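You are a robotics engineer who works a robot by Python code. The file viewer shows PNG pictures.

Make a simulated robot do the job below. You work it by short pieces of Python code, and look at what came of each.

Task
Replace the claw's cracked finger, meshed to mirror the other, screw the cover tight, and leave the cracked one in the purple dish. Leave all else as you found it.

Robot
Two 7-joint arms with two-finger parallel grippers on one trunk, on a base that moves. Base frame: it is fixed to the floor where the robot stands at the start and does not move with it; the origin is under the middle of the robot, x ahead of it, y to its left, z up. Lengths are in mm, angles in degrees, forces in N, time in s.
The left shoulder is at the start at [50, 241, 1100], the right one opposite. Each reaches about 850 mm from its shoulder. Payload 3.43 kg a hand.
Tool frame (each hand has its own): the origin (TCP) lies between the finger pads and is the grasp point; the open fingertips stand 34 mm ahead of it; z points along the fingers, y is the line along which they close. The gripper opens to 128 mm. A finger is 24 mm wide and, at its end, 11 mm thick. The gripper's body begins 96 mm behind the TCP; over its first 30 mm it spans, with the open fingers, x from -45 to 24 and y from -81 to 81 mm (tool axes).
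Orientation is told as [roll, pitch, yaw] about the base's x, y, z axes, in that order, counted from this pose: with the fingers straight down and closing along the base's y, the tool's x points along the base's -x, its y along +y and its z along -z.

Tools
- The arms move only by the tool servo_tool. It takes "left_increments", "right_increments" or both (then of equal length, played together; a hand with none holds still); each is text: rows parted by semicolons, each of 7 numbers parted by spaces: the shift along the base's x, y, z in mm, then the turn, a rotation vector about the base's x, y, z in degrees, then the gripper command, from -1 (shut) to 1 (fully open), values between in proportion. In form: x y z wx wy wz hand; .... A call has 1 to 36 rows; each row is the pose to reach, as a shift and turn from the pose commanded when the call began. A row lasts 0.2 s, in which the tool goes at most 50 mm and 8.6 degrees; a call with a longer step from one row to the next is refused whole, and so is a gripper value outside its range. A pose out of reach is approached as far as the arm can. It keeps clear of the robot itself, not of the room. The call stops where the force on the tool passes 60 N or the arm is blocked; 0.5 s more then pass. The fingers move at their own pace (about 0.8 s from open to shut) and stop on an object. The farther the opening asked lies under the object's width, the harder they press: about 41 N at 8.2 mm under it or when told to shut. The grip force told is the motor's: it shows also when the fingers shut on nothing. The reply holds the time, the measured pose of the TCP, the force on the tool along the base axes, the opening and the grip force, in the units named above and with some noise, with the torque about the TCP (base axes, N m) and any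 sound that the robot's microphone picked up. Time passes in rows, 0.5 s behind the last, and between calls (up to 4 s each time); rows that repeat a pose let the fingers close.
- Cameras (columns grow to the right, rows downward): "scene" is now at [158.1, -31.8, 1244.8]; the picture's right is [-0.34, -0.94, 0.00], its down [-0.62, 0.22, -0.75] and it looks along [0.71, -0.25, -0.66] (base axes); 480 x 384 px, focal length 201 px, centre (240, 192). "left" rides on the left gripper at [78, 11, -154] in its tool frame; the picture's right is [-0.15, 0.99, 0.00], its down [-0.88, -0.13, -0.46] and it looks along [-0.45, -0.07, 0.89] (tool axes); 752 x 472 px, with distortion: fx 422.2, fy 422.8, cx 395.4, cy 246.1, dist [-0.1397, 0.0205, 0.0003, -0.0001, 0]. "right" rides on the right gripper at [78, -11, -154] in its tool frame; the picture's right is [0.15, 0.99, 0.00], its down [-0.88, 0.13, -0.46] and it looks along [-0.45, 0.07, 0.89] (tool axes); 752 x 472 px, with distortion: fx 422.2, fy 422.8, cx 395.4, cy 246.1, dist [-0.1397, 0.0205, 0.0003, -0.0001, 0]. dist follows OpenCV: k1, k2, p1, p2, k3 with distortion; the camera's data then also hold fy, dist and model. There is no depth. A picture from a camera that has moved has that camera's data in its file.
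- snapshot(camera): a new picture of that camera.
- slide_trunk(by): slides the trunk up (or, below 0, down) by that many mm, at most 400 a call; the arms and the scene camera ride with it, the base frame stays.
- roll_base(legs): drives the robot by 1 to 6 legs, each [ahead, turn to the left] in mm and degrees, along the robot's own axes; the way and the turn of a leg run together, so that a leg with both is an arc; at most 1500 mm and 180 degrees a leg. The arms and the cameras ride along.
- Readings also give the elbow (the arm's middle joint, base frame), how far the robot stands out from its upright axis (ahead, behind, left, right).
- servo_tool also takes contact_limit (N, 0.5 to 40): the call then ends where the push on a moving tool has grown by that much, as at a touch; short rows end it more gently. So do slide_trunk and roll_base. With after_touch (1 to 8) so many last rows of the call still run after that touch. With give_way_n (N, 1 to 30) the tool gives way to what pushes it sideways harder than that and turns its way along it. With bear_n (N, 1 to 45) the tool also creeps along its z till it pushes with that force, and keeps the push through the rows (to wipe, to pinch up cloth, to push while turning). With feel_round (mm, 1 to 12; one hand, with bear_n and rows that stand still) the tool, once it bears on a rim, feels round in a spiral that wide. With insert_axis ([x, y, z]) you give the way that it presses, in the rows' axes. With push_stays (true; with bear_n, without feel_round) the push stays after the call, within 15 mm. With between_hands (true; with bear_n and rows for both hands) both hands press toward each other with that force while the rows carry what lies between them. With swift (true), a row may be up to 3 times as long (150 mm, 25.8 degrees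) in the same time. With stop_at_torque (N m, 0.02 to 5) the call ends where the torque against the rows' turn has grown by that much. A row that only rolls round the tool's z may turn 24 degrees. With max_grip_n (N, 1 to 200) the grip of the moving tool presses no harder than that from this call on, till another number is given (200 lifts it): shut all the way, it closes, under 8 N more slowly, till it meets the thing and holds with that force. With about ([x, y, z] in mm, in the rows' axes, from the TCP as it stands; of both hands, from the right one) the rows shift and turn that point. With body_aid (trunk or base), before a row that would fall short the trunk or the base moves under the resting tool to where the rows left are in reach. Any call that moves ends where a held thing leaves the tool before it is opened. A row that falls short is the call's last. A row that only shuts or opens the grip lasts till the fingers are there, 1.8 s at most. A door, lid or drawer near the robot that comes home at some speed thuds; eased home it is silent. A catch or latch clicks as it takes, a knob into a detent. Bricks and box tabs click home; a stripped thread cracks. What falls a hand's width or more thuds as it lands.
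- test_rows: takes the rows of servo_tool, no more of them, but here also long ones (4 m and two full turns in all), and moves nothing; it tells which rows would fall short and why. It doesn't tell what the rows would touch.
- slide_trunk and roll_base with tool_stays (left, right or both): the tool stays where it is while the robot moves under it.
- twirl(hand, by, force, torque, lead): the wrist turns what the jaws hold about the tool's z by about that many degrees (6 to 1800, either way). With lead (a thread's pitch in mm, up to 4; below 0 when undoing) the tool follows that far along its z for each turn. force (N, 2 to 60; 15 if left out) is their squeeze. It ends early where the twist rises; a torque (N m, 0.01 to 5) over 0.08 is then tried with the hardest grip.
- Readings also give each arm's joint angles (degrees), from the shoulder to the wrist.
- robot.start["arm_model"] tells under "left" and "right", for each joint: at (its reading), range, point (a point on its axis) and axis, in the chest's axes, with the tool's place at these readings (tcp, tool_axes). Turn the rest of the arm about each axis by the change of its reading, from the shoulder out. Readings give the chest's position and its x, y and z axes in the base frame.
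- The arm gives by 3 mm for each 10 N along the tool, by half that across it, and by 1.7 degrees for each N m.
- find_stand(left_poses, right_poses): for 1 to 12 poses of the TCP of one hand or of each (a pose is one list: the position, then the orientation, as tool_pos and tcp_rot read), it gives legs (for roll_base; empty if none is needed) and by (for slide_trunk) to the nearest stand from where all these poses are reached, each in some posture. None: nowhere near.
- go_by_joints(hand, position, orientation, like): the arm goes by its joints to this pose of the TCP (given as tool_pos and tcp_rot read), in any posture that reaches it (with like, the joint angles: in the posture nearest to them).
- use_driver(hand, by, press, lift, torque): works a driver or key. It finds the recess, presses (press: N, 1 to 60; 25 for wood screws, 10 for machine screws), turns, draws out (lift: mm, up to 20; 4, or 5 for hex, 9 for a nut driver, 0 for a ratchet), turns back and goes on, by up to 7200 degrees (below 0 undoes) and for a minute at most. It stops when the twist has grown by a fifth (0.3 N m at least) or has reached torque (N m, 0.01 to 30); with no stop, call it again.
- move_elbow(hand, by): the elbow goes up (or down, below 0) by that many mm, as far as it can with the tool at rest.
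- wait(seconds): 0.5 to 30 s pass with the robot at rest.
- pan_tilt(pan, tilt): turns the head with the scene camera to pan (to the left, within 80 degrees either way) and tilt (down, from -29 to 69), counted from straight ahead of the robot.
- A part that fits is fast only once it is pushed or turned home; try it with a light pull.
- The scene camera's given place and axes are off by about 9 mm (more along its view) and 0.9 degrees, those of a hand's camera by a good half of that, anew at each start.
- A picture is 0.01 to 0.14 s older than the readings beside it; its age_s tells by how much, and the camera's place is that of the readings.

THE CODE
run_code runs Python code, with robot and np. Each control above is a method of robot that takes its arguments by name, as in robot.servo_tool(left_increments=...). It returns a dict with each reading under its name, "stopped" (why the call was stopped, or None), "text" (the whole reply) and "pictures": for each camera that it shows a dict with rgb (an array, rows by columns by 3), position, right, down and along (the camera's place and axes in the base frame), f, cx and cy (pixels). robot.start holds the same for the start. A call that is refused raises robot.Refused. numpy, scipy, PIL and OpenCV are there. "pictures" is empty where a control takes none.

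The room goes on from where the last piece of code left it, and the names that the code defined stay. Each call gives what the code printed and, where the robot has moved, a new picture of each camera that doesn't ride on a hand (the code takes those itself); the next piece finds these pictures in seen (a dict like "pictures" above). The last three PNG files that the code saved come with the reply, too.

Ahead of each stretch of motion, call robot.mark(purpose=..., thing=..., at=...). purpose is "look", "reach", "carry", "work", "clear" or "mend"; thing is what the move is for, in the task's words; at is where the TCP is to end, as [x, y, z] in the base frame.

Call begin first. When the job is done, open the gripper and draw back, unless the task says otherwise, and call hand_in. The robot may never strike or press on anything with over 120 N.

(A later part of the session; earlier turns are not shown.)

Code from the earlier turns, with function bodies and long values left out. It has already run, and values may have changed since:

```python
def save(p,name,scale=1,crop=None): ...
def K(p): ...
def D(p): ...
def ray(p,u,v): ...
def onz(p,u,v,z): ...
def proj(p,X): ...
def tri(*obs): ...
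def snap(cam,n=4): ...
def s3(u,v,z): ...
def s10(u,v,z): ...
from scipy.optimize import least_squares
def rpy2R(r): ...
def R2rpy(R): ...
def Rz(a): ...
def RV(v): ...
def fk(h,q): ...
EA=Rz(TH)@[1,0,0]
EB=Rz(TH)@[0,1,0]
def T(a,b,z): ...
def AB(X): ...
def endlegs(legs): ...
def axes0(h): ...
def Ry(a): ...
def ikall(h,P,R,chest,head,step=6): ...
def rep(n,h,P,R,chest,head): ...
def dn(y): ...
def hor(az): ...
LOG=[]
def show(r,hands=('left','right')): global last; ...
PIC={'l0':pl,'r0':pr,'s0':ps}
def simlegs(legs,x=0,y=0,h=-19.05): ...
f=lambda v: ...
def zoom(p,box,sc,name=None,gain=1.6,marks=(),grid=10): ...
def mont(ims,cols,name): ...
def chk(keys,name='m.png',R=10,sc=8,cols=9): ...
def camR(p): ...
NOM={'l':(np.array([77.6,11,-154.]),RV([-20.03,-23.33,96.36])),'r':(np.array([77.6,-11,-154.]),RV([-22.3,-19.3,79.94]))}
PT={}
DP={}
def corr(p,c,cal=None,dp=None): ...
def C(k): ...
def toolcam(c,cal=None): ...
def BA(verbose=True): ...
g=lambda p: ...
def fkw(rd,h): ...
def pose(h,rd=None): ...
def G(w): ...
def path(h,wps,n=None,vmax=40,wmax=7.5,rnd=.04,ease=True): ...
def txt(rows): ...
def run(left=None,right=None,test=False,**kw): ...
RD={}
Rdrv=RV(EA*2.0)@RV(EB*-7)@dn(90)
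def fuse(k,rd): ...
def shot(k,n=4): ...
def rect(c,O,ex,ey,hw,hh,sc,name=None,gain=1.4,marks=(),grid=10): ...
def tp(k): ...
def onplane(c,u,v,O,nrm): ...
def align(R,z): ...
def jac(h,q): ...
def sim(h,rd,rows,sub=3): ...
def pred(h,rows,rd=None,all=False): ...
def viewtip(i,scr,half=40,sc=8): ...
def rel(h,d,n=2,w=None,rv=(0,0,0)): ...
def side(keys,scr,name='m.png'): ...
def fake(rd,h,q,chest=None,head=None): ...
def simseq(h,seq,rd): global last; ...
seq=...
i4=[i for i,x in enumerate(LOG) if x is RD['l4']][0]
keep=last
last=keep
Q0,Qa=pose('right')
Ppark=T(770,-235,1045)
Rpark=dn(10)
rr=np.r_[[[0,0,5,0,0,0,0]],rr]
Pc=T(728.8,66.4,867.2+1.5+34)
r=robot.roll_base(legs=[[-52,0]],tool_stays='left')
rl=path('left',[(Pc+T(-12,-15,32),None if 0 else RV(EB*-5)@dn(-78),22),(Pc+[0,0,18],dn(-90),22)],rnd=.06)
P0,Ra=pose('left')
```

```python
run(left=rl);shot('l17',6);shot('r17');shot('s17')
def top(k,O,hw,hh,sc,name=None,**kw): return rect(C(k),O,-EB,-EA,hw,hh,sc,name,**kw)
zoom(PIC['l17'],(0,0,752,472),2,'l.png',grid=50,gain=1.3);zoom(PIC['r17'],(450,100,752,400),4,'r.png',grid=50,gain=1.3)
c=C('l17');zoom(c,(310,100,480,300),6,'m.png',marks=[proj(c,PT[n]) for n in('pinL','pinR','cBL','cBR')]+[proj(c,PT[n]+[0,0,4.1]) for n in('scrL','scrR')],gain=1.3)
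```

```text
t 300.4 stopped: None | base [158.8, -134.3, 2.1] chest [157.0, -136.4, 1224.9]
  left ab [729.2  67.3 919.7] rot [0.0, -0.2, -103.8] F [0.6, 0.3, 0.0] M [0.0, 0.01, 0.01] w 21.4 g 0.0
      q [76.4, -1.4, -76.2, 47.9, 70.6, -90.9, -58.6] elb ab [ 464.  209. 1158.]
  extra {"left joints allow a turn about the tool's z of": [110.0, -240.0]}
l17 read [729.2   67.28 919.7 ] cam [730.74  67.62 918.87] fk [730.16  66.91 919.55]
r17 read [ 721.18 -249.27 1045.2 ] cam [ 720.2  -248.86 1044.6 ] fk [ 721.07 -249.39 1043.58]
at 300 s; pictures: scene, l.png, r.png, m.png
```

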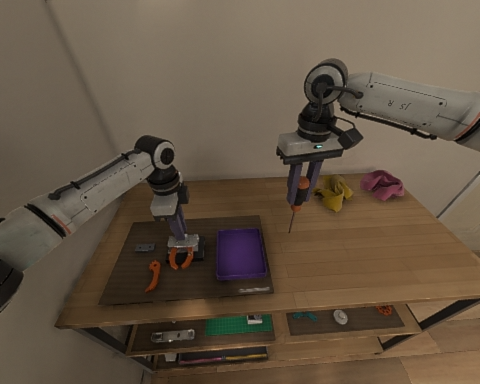

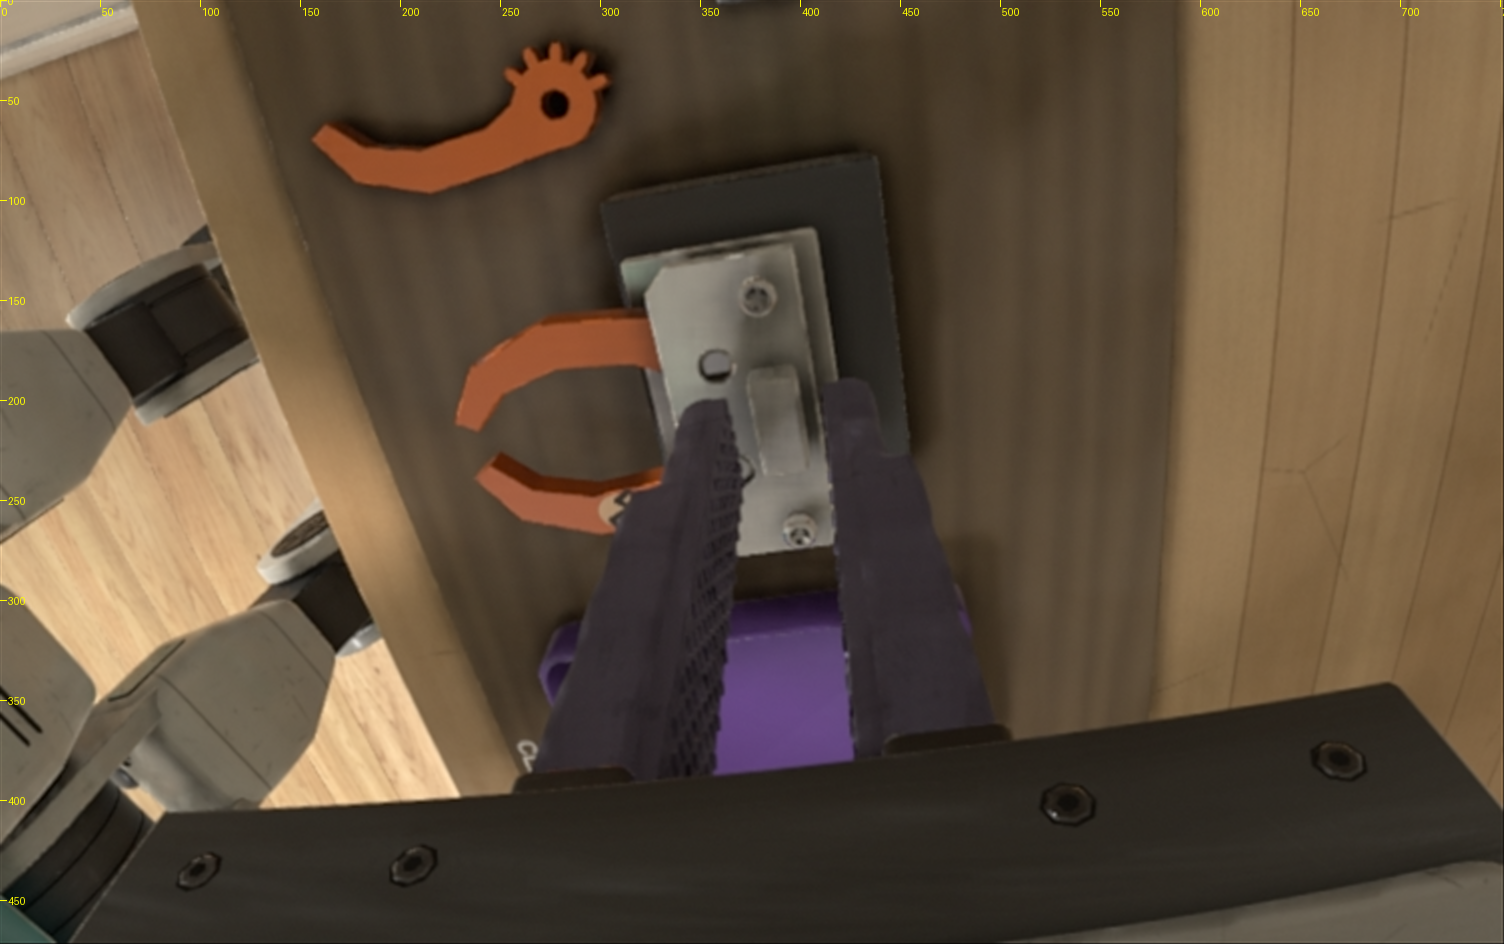

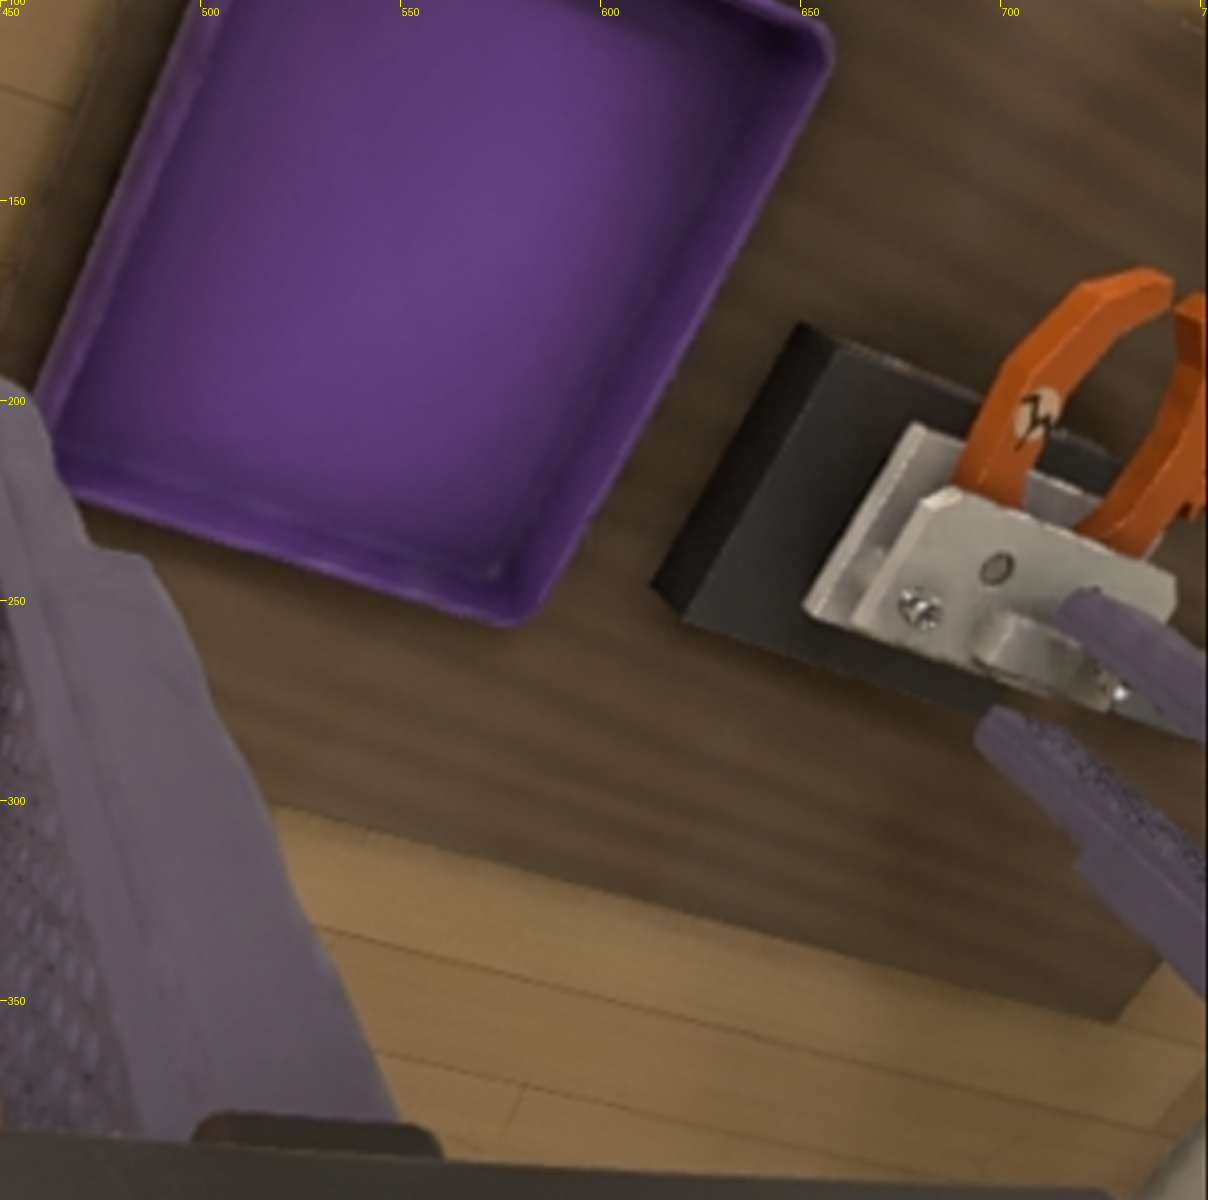

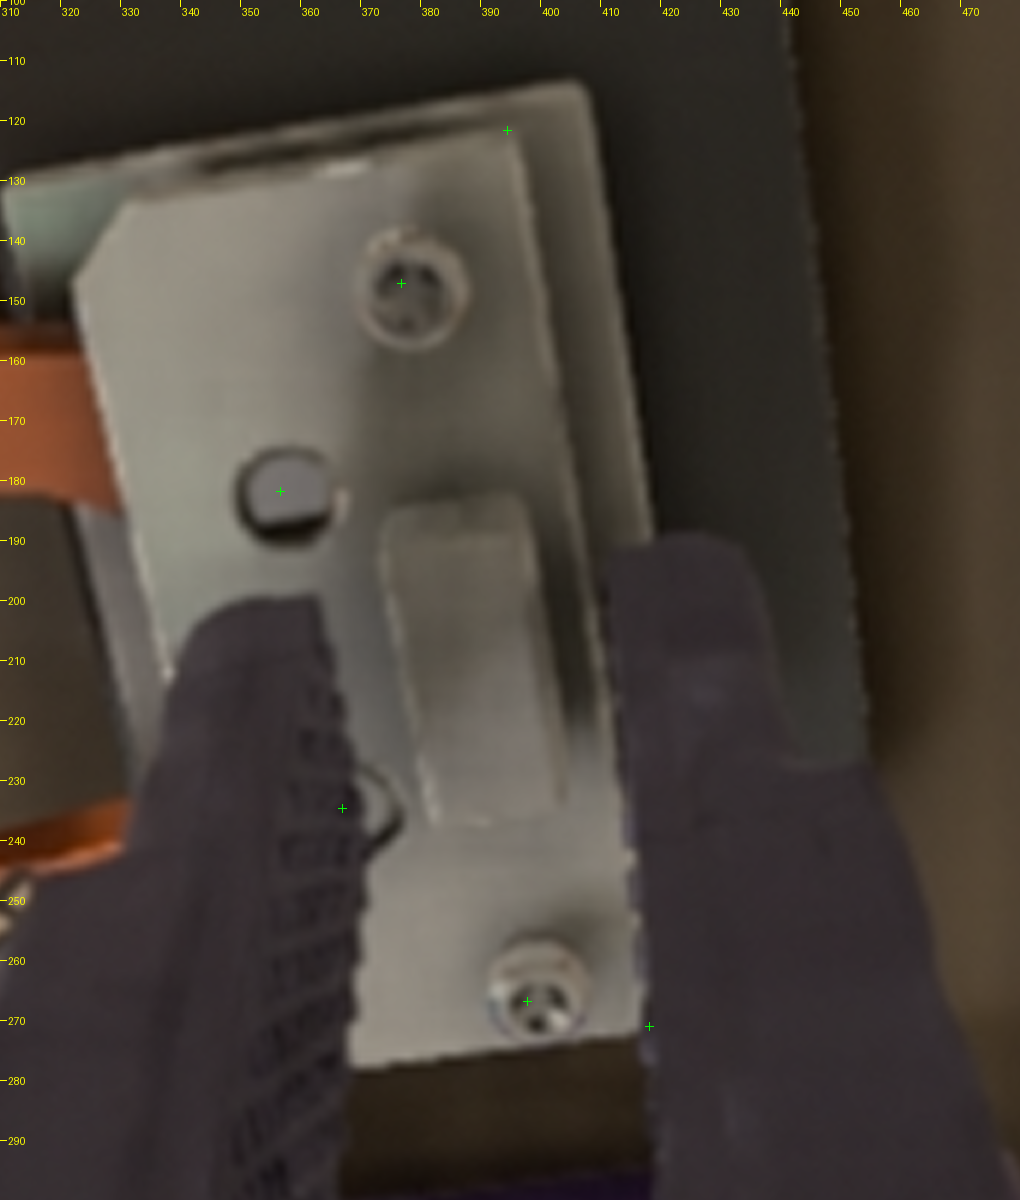

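```python
def loc(k,obs,sig=.4):
    """fit the picture's pose to known points; gives the hand's pose"""
    X=np.array([PT[n] if isinstance(n,str) else n for n,_ in obs]);U=np.array([u for _,u in obs])
    f=lambda d:np.r_[((np.atleast_2d(proj(corr(PIC[k],k[0],None,d),X))-U)/sig).ravel(),d/[.7,.7,.7,.07,.07,.07]]
    s=least_squares(f,np.zeros(6));DP[k]=s.x;P,R=tp(k);print(k,'dp',s.x,'res',s.fun[:-6]*sig)
    return htp(k)
def htp(k):
    p=PIC[k];d=DP.get(k,np.zeros(6));Rt=RV(d[3:])@camR(p)@NOM[k[0]][1].T;return p['position']+d[:3]-Rt@NOM[k[0]][0],Rt
P,R=loc('l17',[('pinL',(358,183)),(PT['scrL']+[0,0,4.1],(378.5,149.2)),(PT['scrR']+[0,0,4.1],(400,267.7)),('nhole',(277.3,52))]);print(AB(P))
Pc=T(728.8,66.4,903.2);d=Pc-P
rows=np.r_[rel('left',d,3,w=21),rel('left',d,1,w=0)];rows[0,:3]=d*[1,1,.3];rows[1,:3]=d*[1,1,.75]
run(left=rows,max_grip_n=22)
shot('l18',6);shot('r18');c=C('l18');zoom(c,(310,100,480,320),5,'m.png',marks=[proj(c,PT[n]) for n in('pinL','pinR','cBL','cBR')]+[proj(c,PT[n]+[0,0,4.1]) for n in('scrL','scrR')],gain=1.3)
zoom(PIC['r18'],(630,190,752,320),8,'r.png',grid=50,gain=1.3)
mont([top('l3',T(738.6,196.3,817.3),40,25,8),top('r16',T(738.6,196.3,817.3),40,25,8)],2,'l.png')
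```

```text
l17 dp [-0.31  0.97  0.44  0.03  0.05  0.  ] res [ 0.52  0.1   0.38 -0.54 -0.55  0.22 -0.59  0.21]
[729.35  68.2  919.79]
t 302.2 stopped: None | base [158.8, -134.3, 2.1] chest [157.0, -136.4, 1224.9]
  left ab [728.5  65.2 904.3] rot [0.1, -0.1, -103.7] F [-0.1, -0.1, -0.4] M [0.02, 0.0, 0.01] w 11.0 g 15.6
      q [74.9, -2.1, -76.7, 46.7, 69.7, -89.3, -58.8] elb ab [ 461.  206. 1151.]
  extra {"left joints allow a turn about the tool's z of": [110.0, -240.0]}
l18 read [728.46  65.25 904.3 ] cam [729.54  64.43 903.41] fk [729.52  64.26 902.69]
r18 read [ 721.18 -249.27 1045.2 ] cam [ 720.2  -248.87 1044.6 ] fk [ 721.07 -249.4  1043.61]
at 302 s; pictures: scene, m.png, r.png, l.png
```

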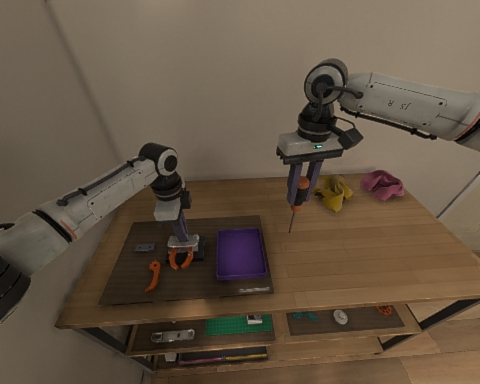

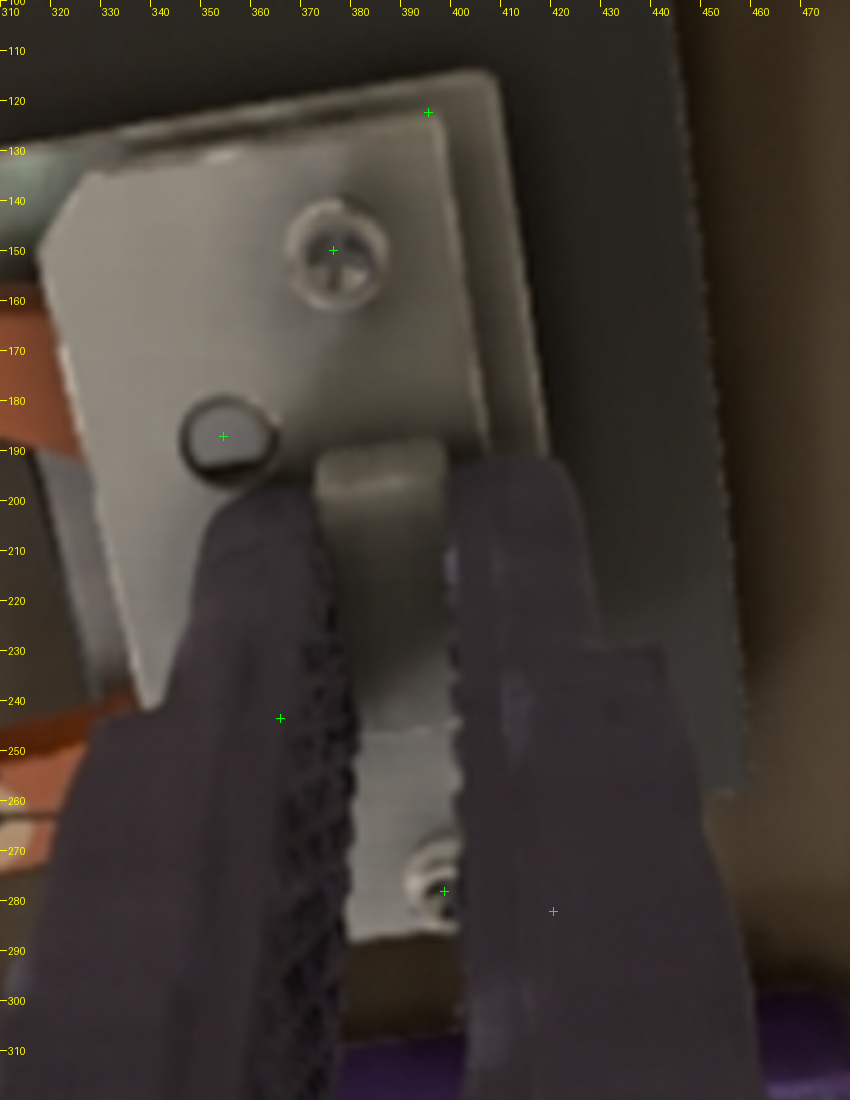

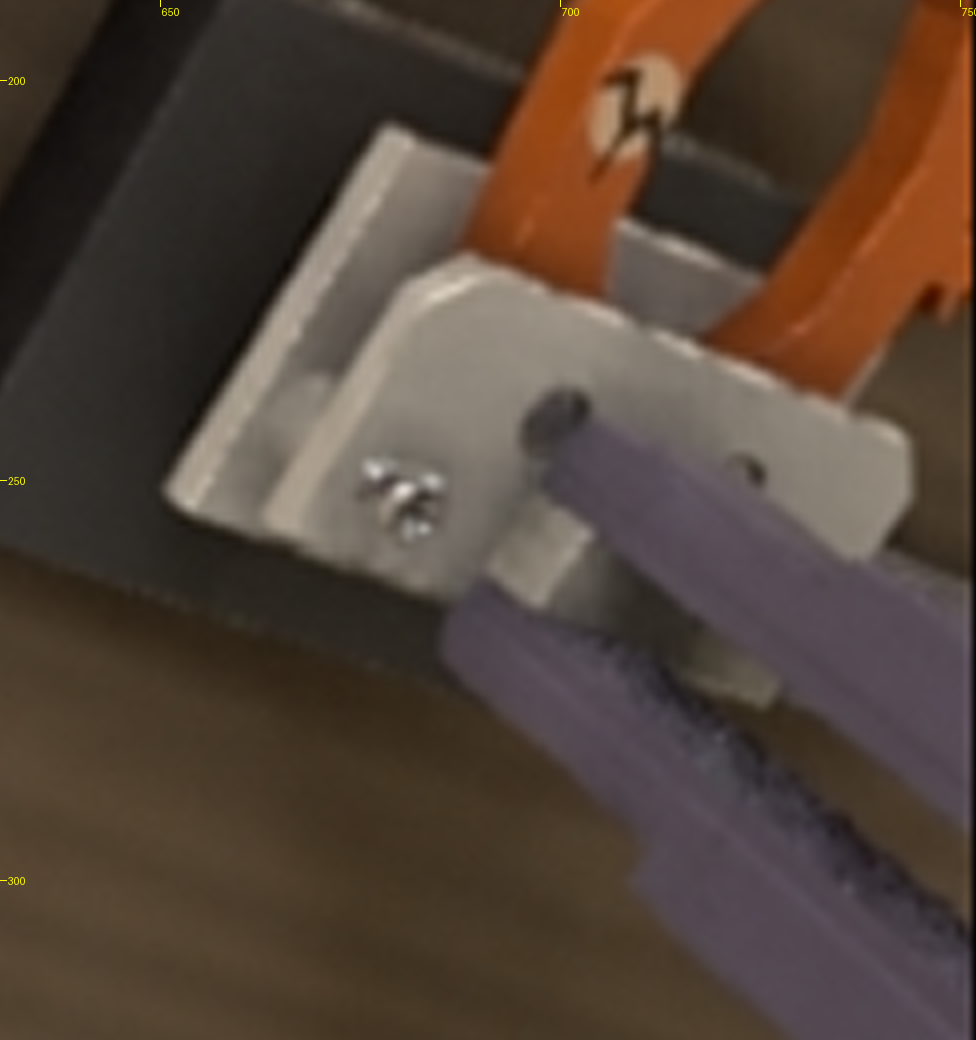

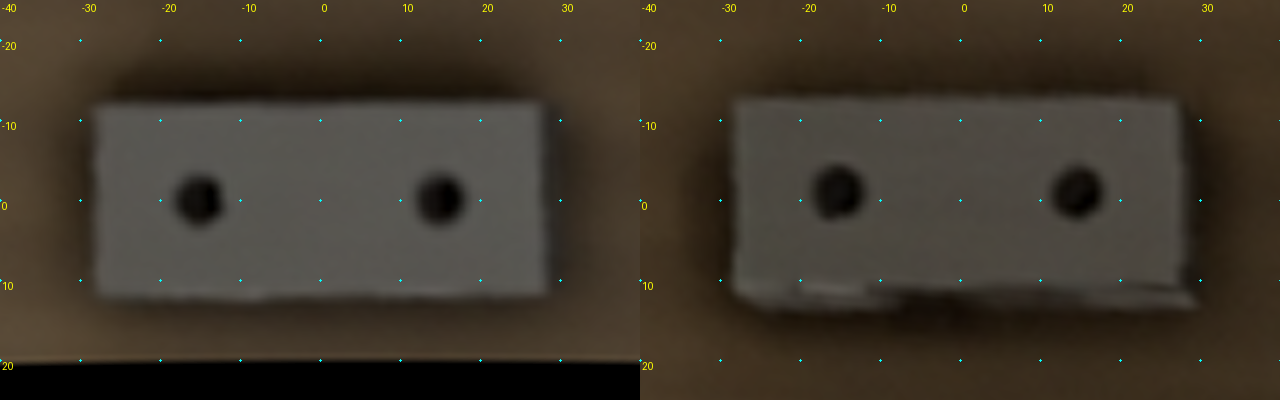

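```python
Pcov,Rcov=loc('l18',[('pinL',(355.8,188.2)),(PT['scrL']+[0,0,4.1],(377.3,152))]);print(AB(Pcov))
Prest=T(745,196.5-(66.4-AB(Pcov)[1]),Pcov[2]-(867.2-4-817.3))
robot.mark(purpose='carry',thing='cover',at=Prest.round(1).tolist())
run(left=rel('left',[0,0,22],6),contact_limit=6)
shot('l19',6);shot('r19');c=C('l19');zoom(c,(210,80,480,320),5,'m.png',gain=1.3)
zoom(PIC['r19'],(630,190,752,320),8,'r.png',grid=50,gain=1.3)
```

```text
l18 dp [-0.04  0.7   0.14  0.02  0.01 -0.  ] res [-0.23  0.37  0.17 -0.41]
[728.93  65.35 903.59]
t 303.8 stopped: None | base [158.8, -134.3, 2.1] chest [157.0, -136.5, 1224.6]
  left ab [728.4  65.9 927.6] rot [0.1, -0.2, -103.7] F [-0.7, 0.6, -1.4] M [0.0, -0.03, -0.05] w 10.9 g 19.4
      q [77.7, -1.3, -77.7, 48.5, 72.6, -90.8, -57.6] elb ab [ 466.  210. 1166.]
  extra {"left joints allow a turn about the tool's z of": [110.0, -240.0]}
l19 read [728.42  65.85 927.6 ] cam [730.25  63.95 926.51] fk [729.7   63.69 926.19]
r19 read [ 721.2  -249.37 1045.2 ] cam [ 720.22 -248.97 1044.6 ] fk [ 721.09 -249.48 1043.28]
at 304 s; pictures: scene, m.png, r.png
```

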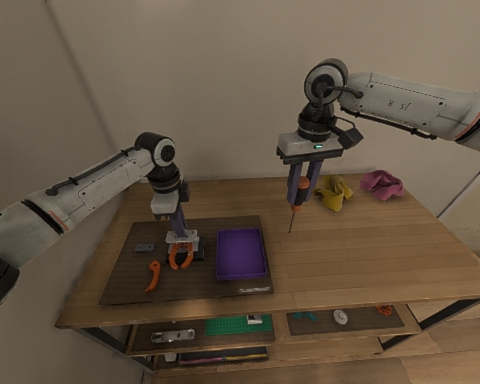

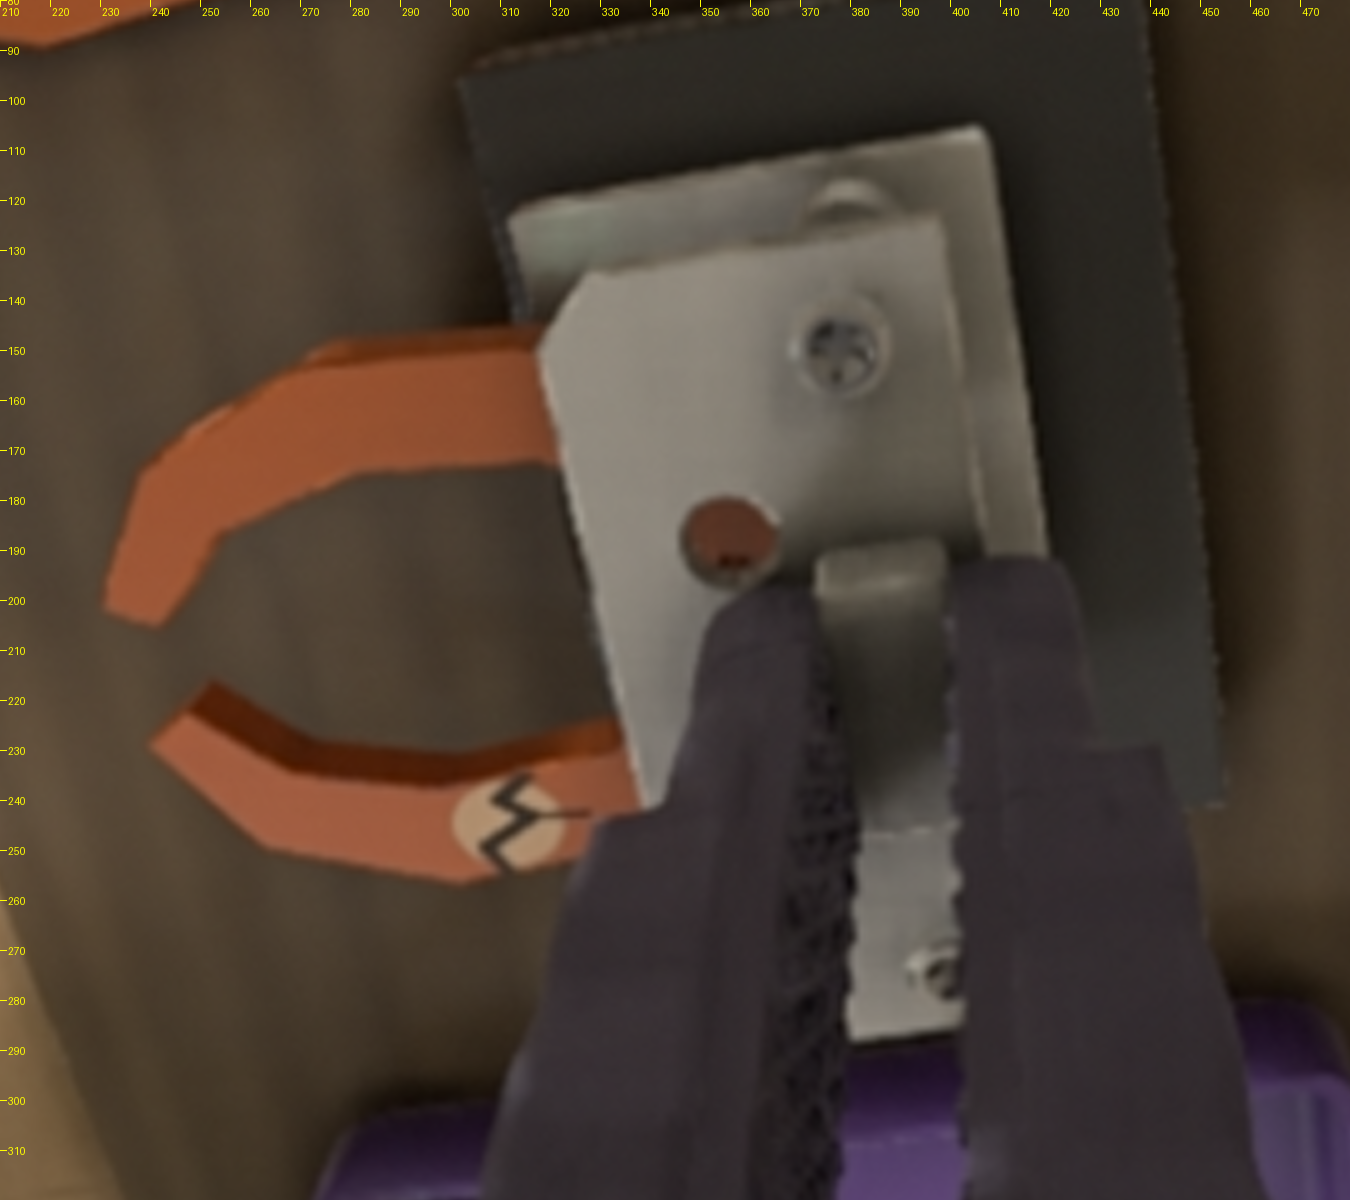

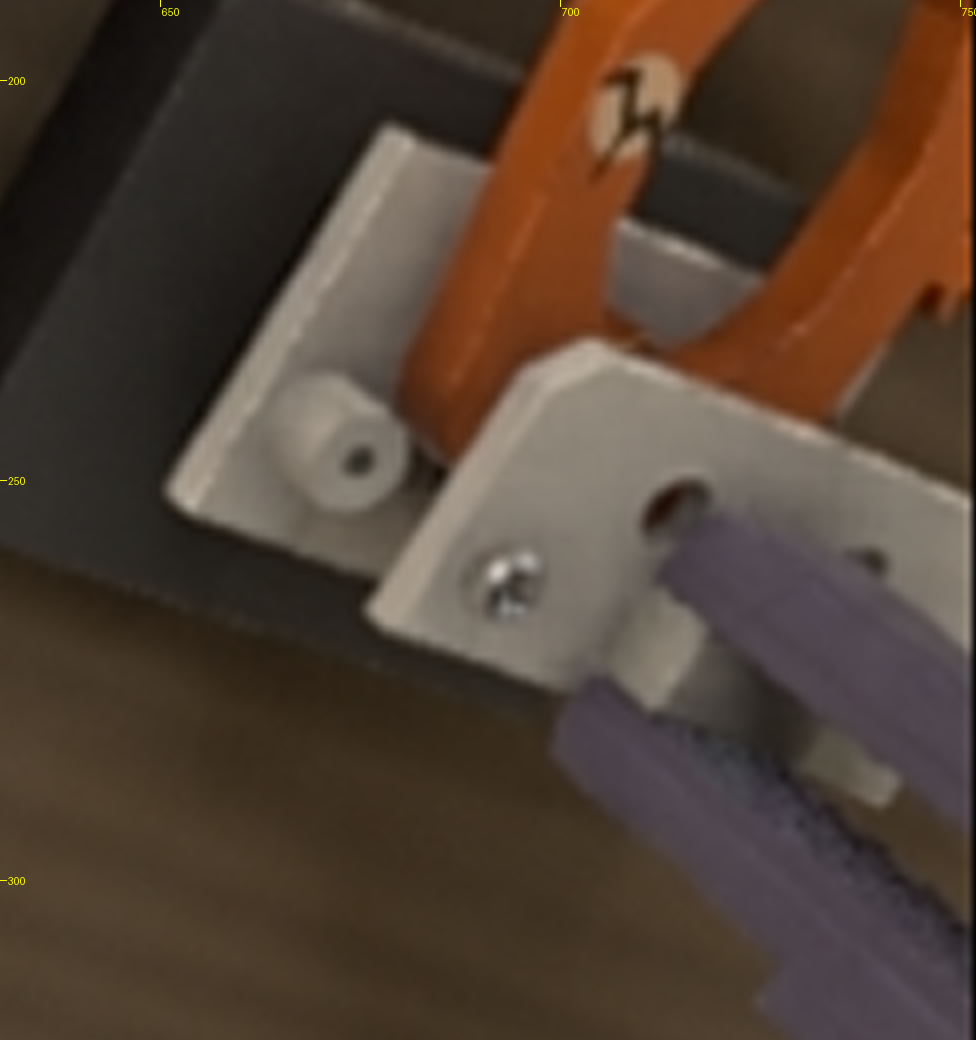

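```python
def go(h,wps,cur=None,**kw):
    """waypoints told in the measured frame; cur = best estimate of the present place"""
    off=pose(h)[0]-(cur if cur is not None else pose(h)[0])
    return path(h,[(None if P is None else P+off,R,w) for P,R,w in wps],**kw)
P,R=loc('l19',[('crack',(311.5,244.6))]);print(AB(P))
rl=go('left',[(T(740,165,924),dn(-90),0),(Prest+[0,0,35],None,0),(Prest+[0,0,15],None,0)],P,vmax=28)
s=pred('left',rl);t=run(left=np.r_[rl,[rl[-1]-[0,0,17,0,0,0,0]]],test=True)
if 'every row' in t['text'] and s[:,8].max()<298:
    run(left=rl);shot('l20',6);shot('r20');c=C('l20')
    zoom(c,(0,0,752,472),2,'l.png',grid=50,gain=1.3,marks=[proj(c,PT[n]) for n in('pinL','pinR','nhole','restL','restR')])
    zoom(PIC['r20'],(630,160,752,290),8,'r.png',grid=50,gain=1.3)
```

```text
l19 dp [-0.48  0.24  0.1   0.01  0.02 -0.01] res [-0.1  0. ]
[728.86  64.63 926.86]
pred left 8 rows; end [  75.    6.  -78.   36.   73.  -84.  -77.  452.  245. 1147.] max elbow b 254.0 min margins [92. 23. 69. 34. 91. 24. 95.]
every row is in reach
t 305.9 stopped: None | base [158.8, -134.3, 2.1] chest [157.0, -136.4, 1224.6]
  left ab [744.8 198.2 872.6] rot [0.0, 0.3, -103.7] F [0.0, -0.8, -0.4] M [-0.02, -0.01, 0.01] w 10.9 g 19.2
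      q [74.1, 5.8, -76.0, 36.0, 70.5, -84.3, -76.7] elb ab [ 452.  245. 1146.]
  extra {"left joints allow a turn about the tool's z of": [90.0, -250.0]}
l20 read [744.83 198.19 872.6 ] cam [745.22 196.87 871.12] fk [745.77 196.68 871.76]
r20 read [ 721.18 -249.27 1045.3 ] cam [ 720.21 -248.87 1044.61] fk [ 721.09 -249.4  1043.36]
at 306 s; pictures: scene, l.png, r.png
```

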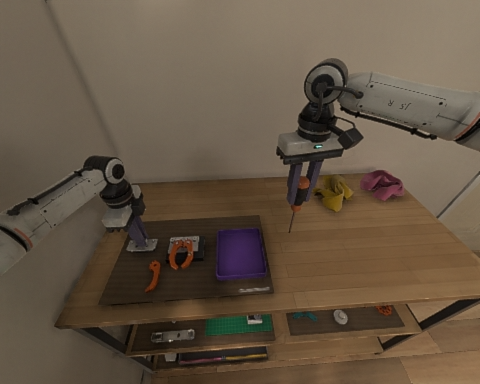

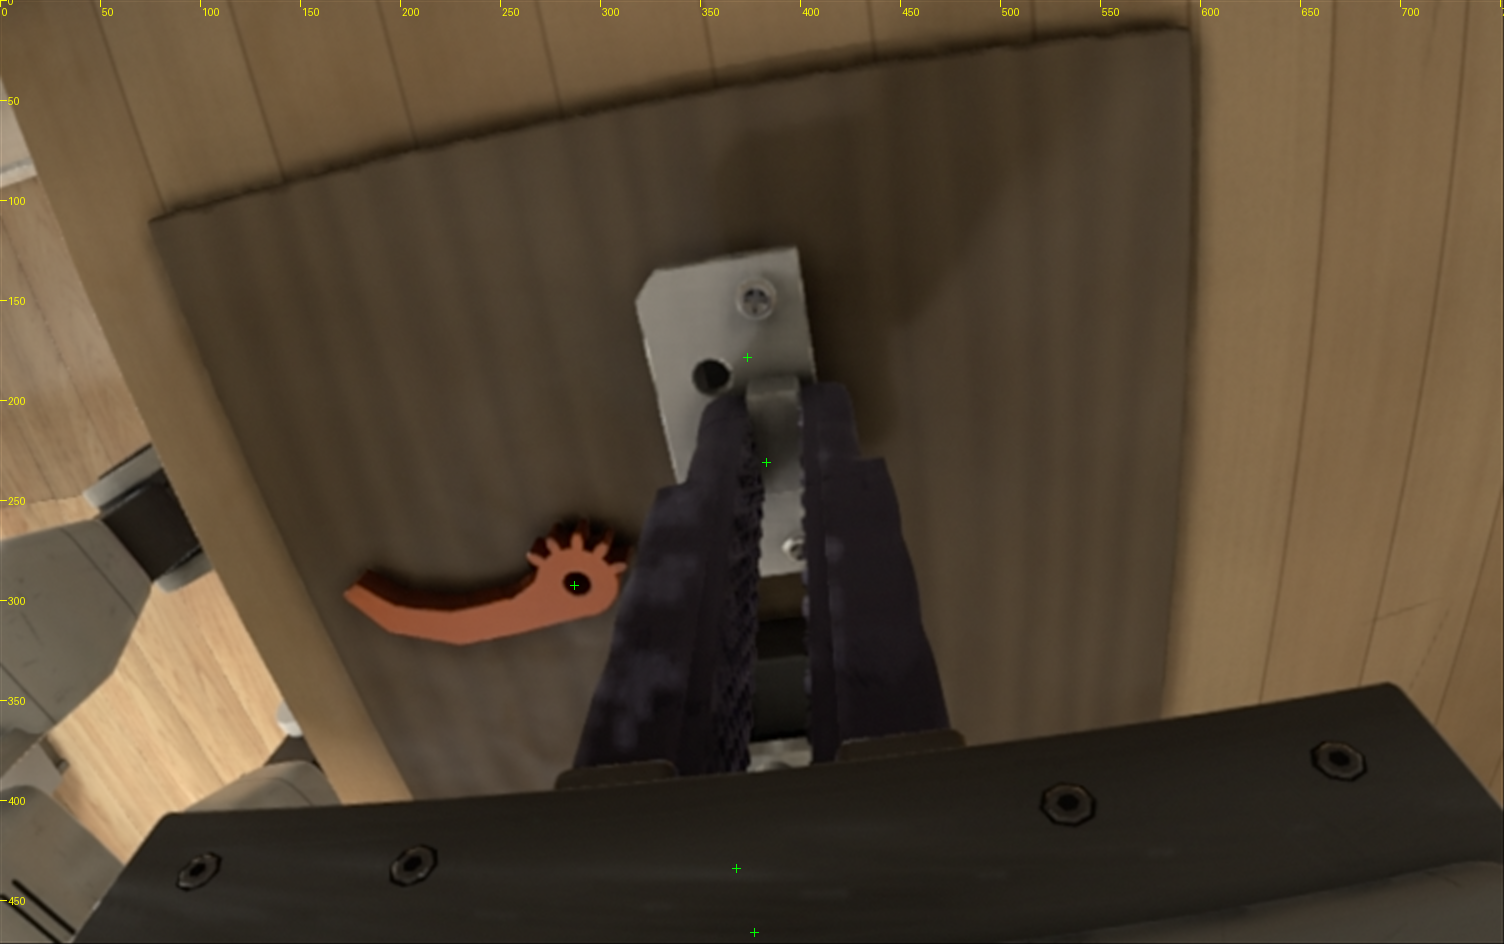

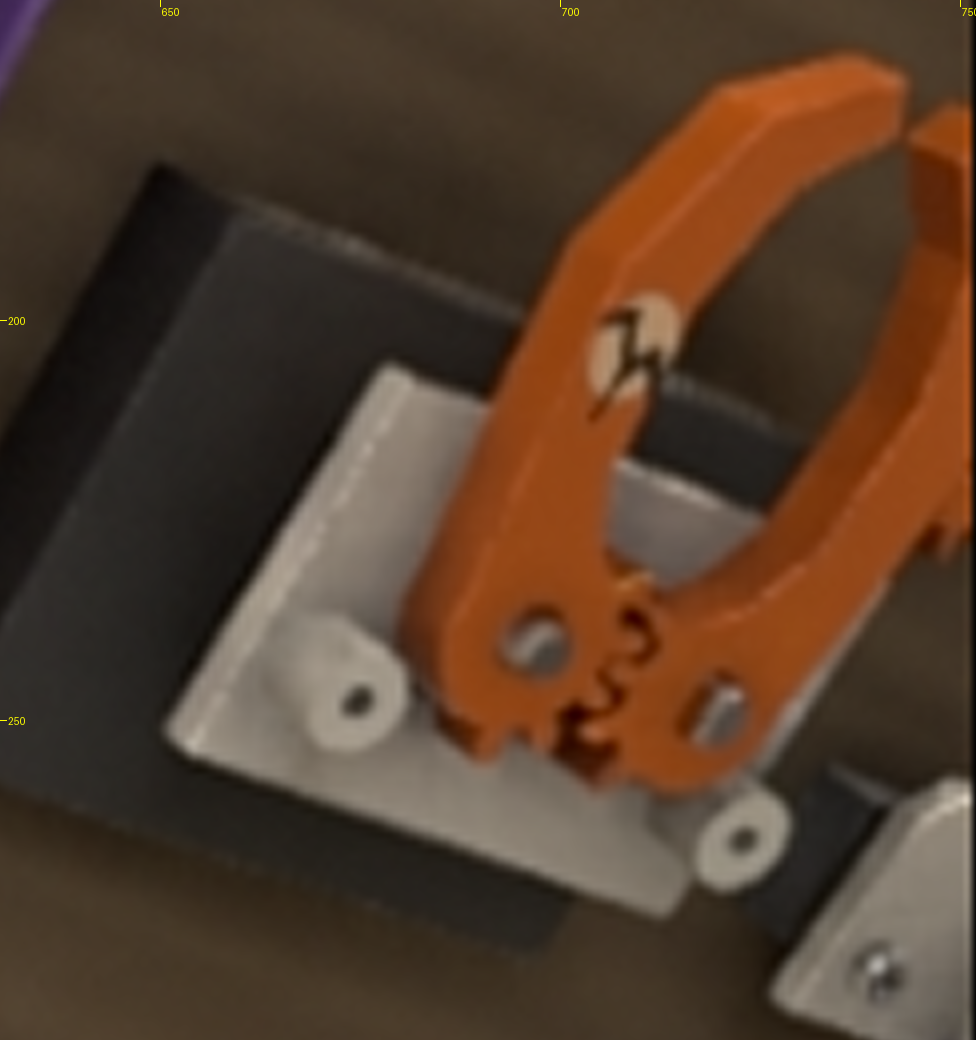

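```python
P,R=loc('l20',[('nhole',(288.3,291.6)),('mFL',(74.5,110))]);print(AB(P))
d=Prest-P;rows=rel('left',d-[0,0,2.5],5);rows[:,:2]=d[:2]*.8
run(left=rows,contact_limit=2.5)
shot('l21',6);shot('r21');zoom(PIC['l21'],(160,80,480,340),4,'m.png',gain=1.3);zoom(PIC['r21'],(660,220,752,320),8,'r.png',grid=50,gain=1.3)
```

```text
l20 dp [-0.09  0.24  0.63 -0.04 -0.01 -0.1 ] res [-0.37  0.68  0.31 -0.6 ]
[745.05 197.37 872.51]
t 307.5 stopped: stopped in row 5 (left hand): the force on the tool changed by as much as was asked; the commanded pose now lies on the row's line, as far along as the tool got | base [158.8, -134.3, 2.1] chest [156.4, -136.3, 1224.6]
  left ab [744.4 194.1 859.5] rot [0.0, 0.2, -103.7] F [0.2, -0.5, 0.3] M [-0.04, 0.0, 0.0] w 10.9 g 19.4
      q [73.0, 4.7, -75.9, 34.1, 69.9, -82.9, -77.3] elb ab [ 451.  238. 1137.]
  extra {"left joints allow a turn about the tool's z of": [90.0, -250.0], 'stopped in row 5 (left hand)': "the force on the tool changed by as much as was asked; the commanded pose now lies on the row's line, as far along as the tool got"}
l21 read [744.4  194.07 859.5 ] cam [746.09 194.53 858.64] fk [744.97 193.82 858.61]
r21 read [ 720.31 -247.84 1044.5 ] cam [ 720.1  -249.   1044.49] fk [ 720.5  -249.42 1043.37]
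at 308 s; pictures: scene, m.png, r.png
```

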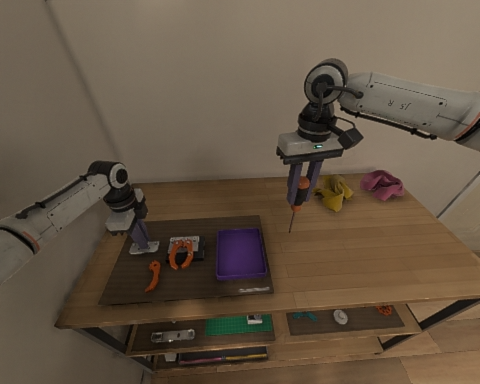

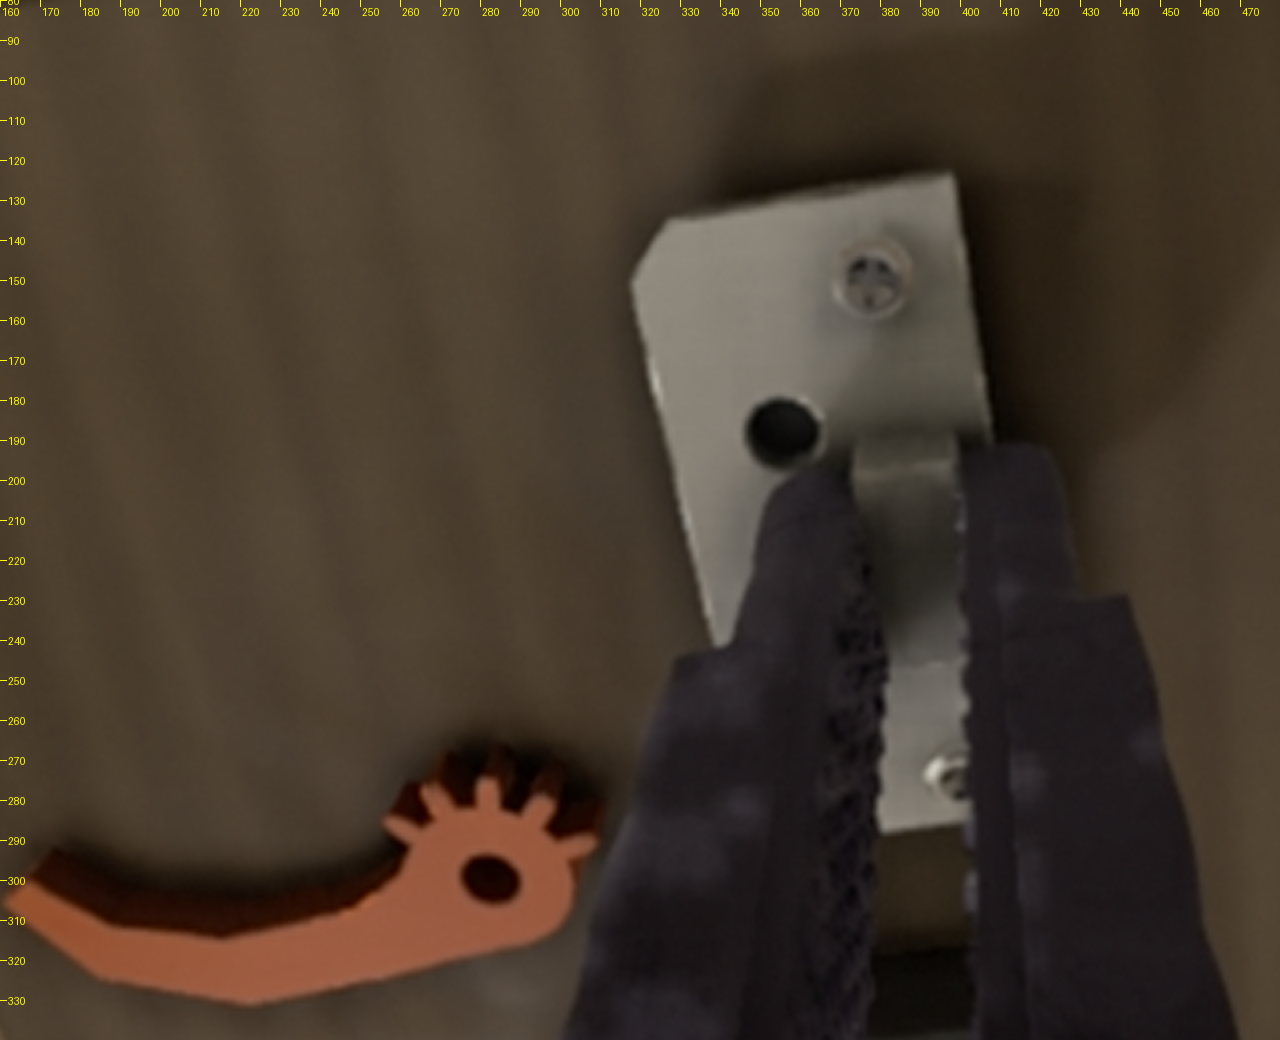

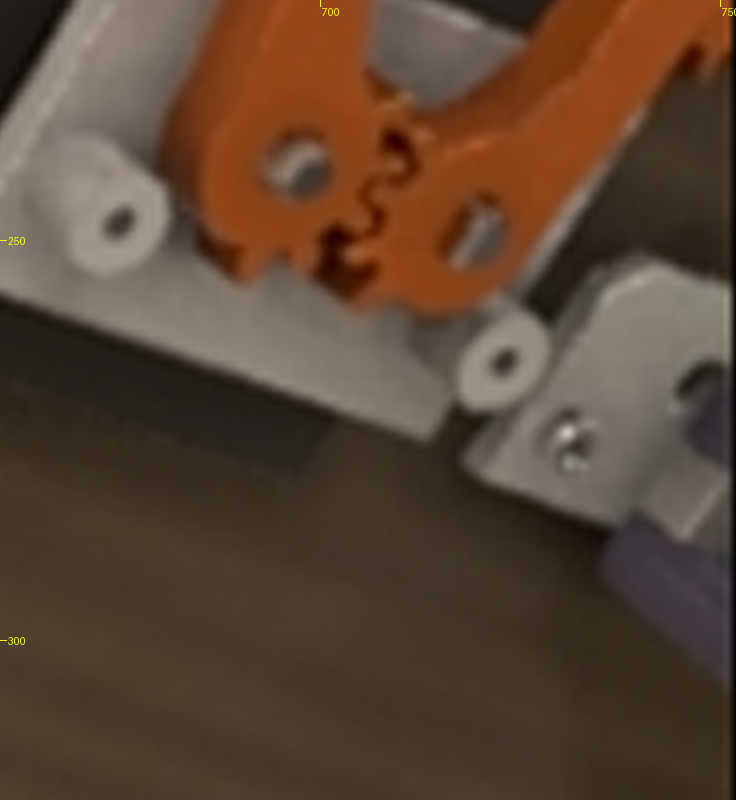

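```python
Prest_real=pose('left')[0].copy()
def topo(k,O,sc=7,**kw): return rect(C(k),O-30*EA,-EB,-EA,50,60,sc,**kw)
Z=862.4;pR=np.r_[PT['pinR'][:2],Z];pL=np.r_[PT['pinL'][:2],Z]
mont([topo('l17',PT['nhole']),topo('l1',pR)],2,'m.png')
```

```text
at 308 s; pictures: m.png
```

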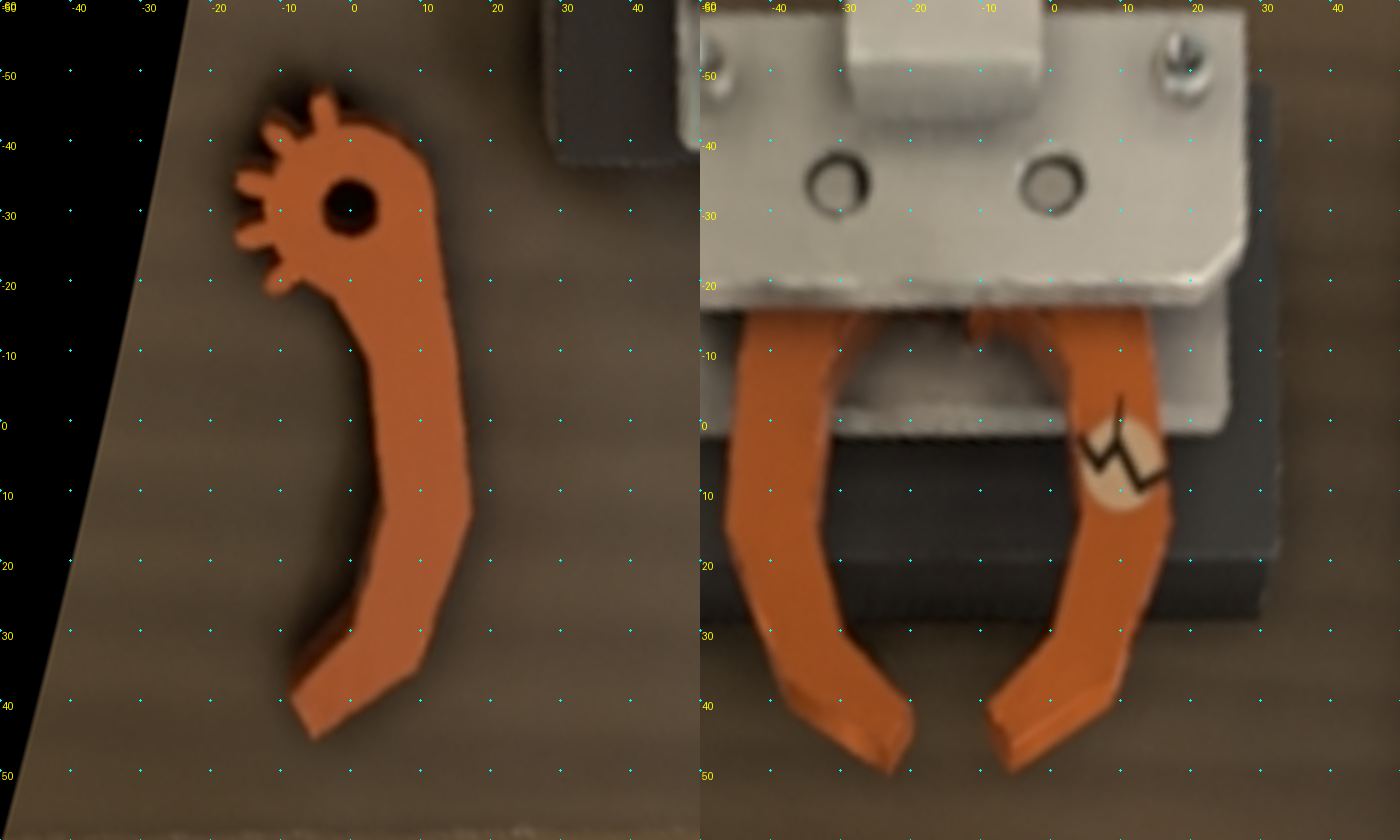

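```python
Rf=dn(-174);GOFF=T(-32,-9.8,0)
Pcr=np.r_[(pR+GOFF)[:2],886.5]
P0,Ra=pose('left')
rl=path('left',[(P0+[0,0,28],None,24),(T(728,155,918),dn(-112),24),(Pcr+[0,0,24],Rf,24)],vmax=32)
rl[:,6]=24;rl=np.r_[[[0,0,0,0,0,0,24]],rl]
print([AB(P0+a[:3]).round().tolist() for a in rl]);s=pred('left',rl)
robot.mark(purpose='reach',thing='cracked finger',at=Pcr.round(1).tolist())
run(left=rl);shot('l22',8);shot('r22');c=C('l22')
zoom(c,(0,0,752,472),2,'l.png',grid=50,gain=1.3,marks=[proj(c,PT[n]) for n in('pinL','pinR','nhole')])
rect(c,(pR+pL)/2-10*EA,-EB,-EA,55,45,12,'m.png')
```

```text
[[744.0, 194.0, 860.0], [744.0, 194.0, 869.0], [743.0, 191.0, 885.0], [739.0, 181.0, 898.0], [734.0, 168.0, 908.0], [728.0, 156.0, 915.0], [723.0, 143.0, 917.0], [718.0, 131.0, 916.0], [713.0, 118.0, 916.0], [708.0, 105.0, 915.0], [703.0, 93.0, 914.0], [698.0, 80.0, 913.0], [693.0, 67.0, 912.0], [688.0, 55.0, 911.0], [684.0, 46.0, 911.0], [683.0, 41.0, 910.0]]
pred left 16 rows; end [  76.    4.  -82.   66.   74.  -90. -130.  455.  237. 1150.] max elbow b 262.0 min margins [94. 27. 65. 32. 90. 24. 42.]
t 311.6 stopped: None | base [158.8, -134.3, 2.1] chest [156.7, -135.1, 1226.8]
  left ab [682.8  41.2 911.1] rot [-0.1, -0.1, 171.8] F [-0.5, -0.1, 0.2] M [-0.01, 0.02, -0.01] w 24.2 g 0.1
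      q [75.1, 4.1, -81.2, 65.4, 73.3, -90.8, -130.3] elb ab [ 454.  235. 1148.]
  extra {"left joints allow a turn about the tool's z of": [40.0, -320.0]}
l22 read [682.79  41.16 911.1 ] cam [682.72  41.25 909.42] fk [682.96  42.98 911.42]
r22 read [ 720.38 -247.72 1044.5 ] cam [ 720.11 -248.9  1044.6 ] fk [ 720.4  -247.94 1044.82]
at 312 s; pictures: scene, l.png, m.png
```

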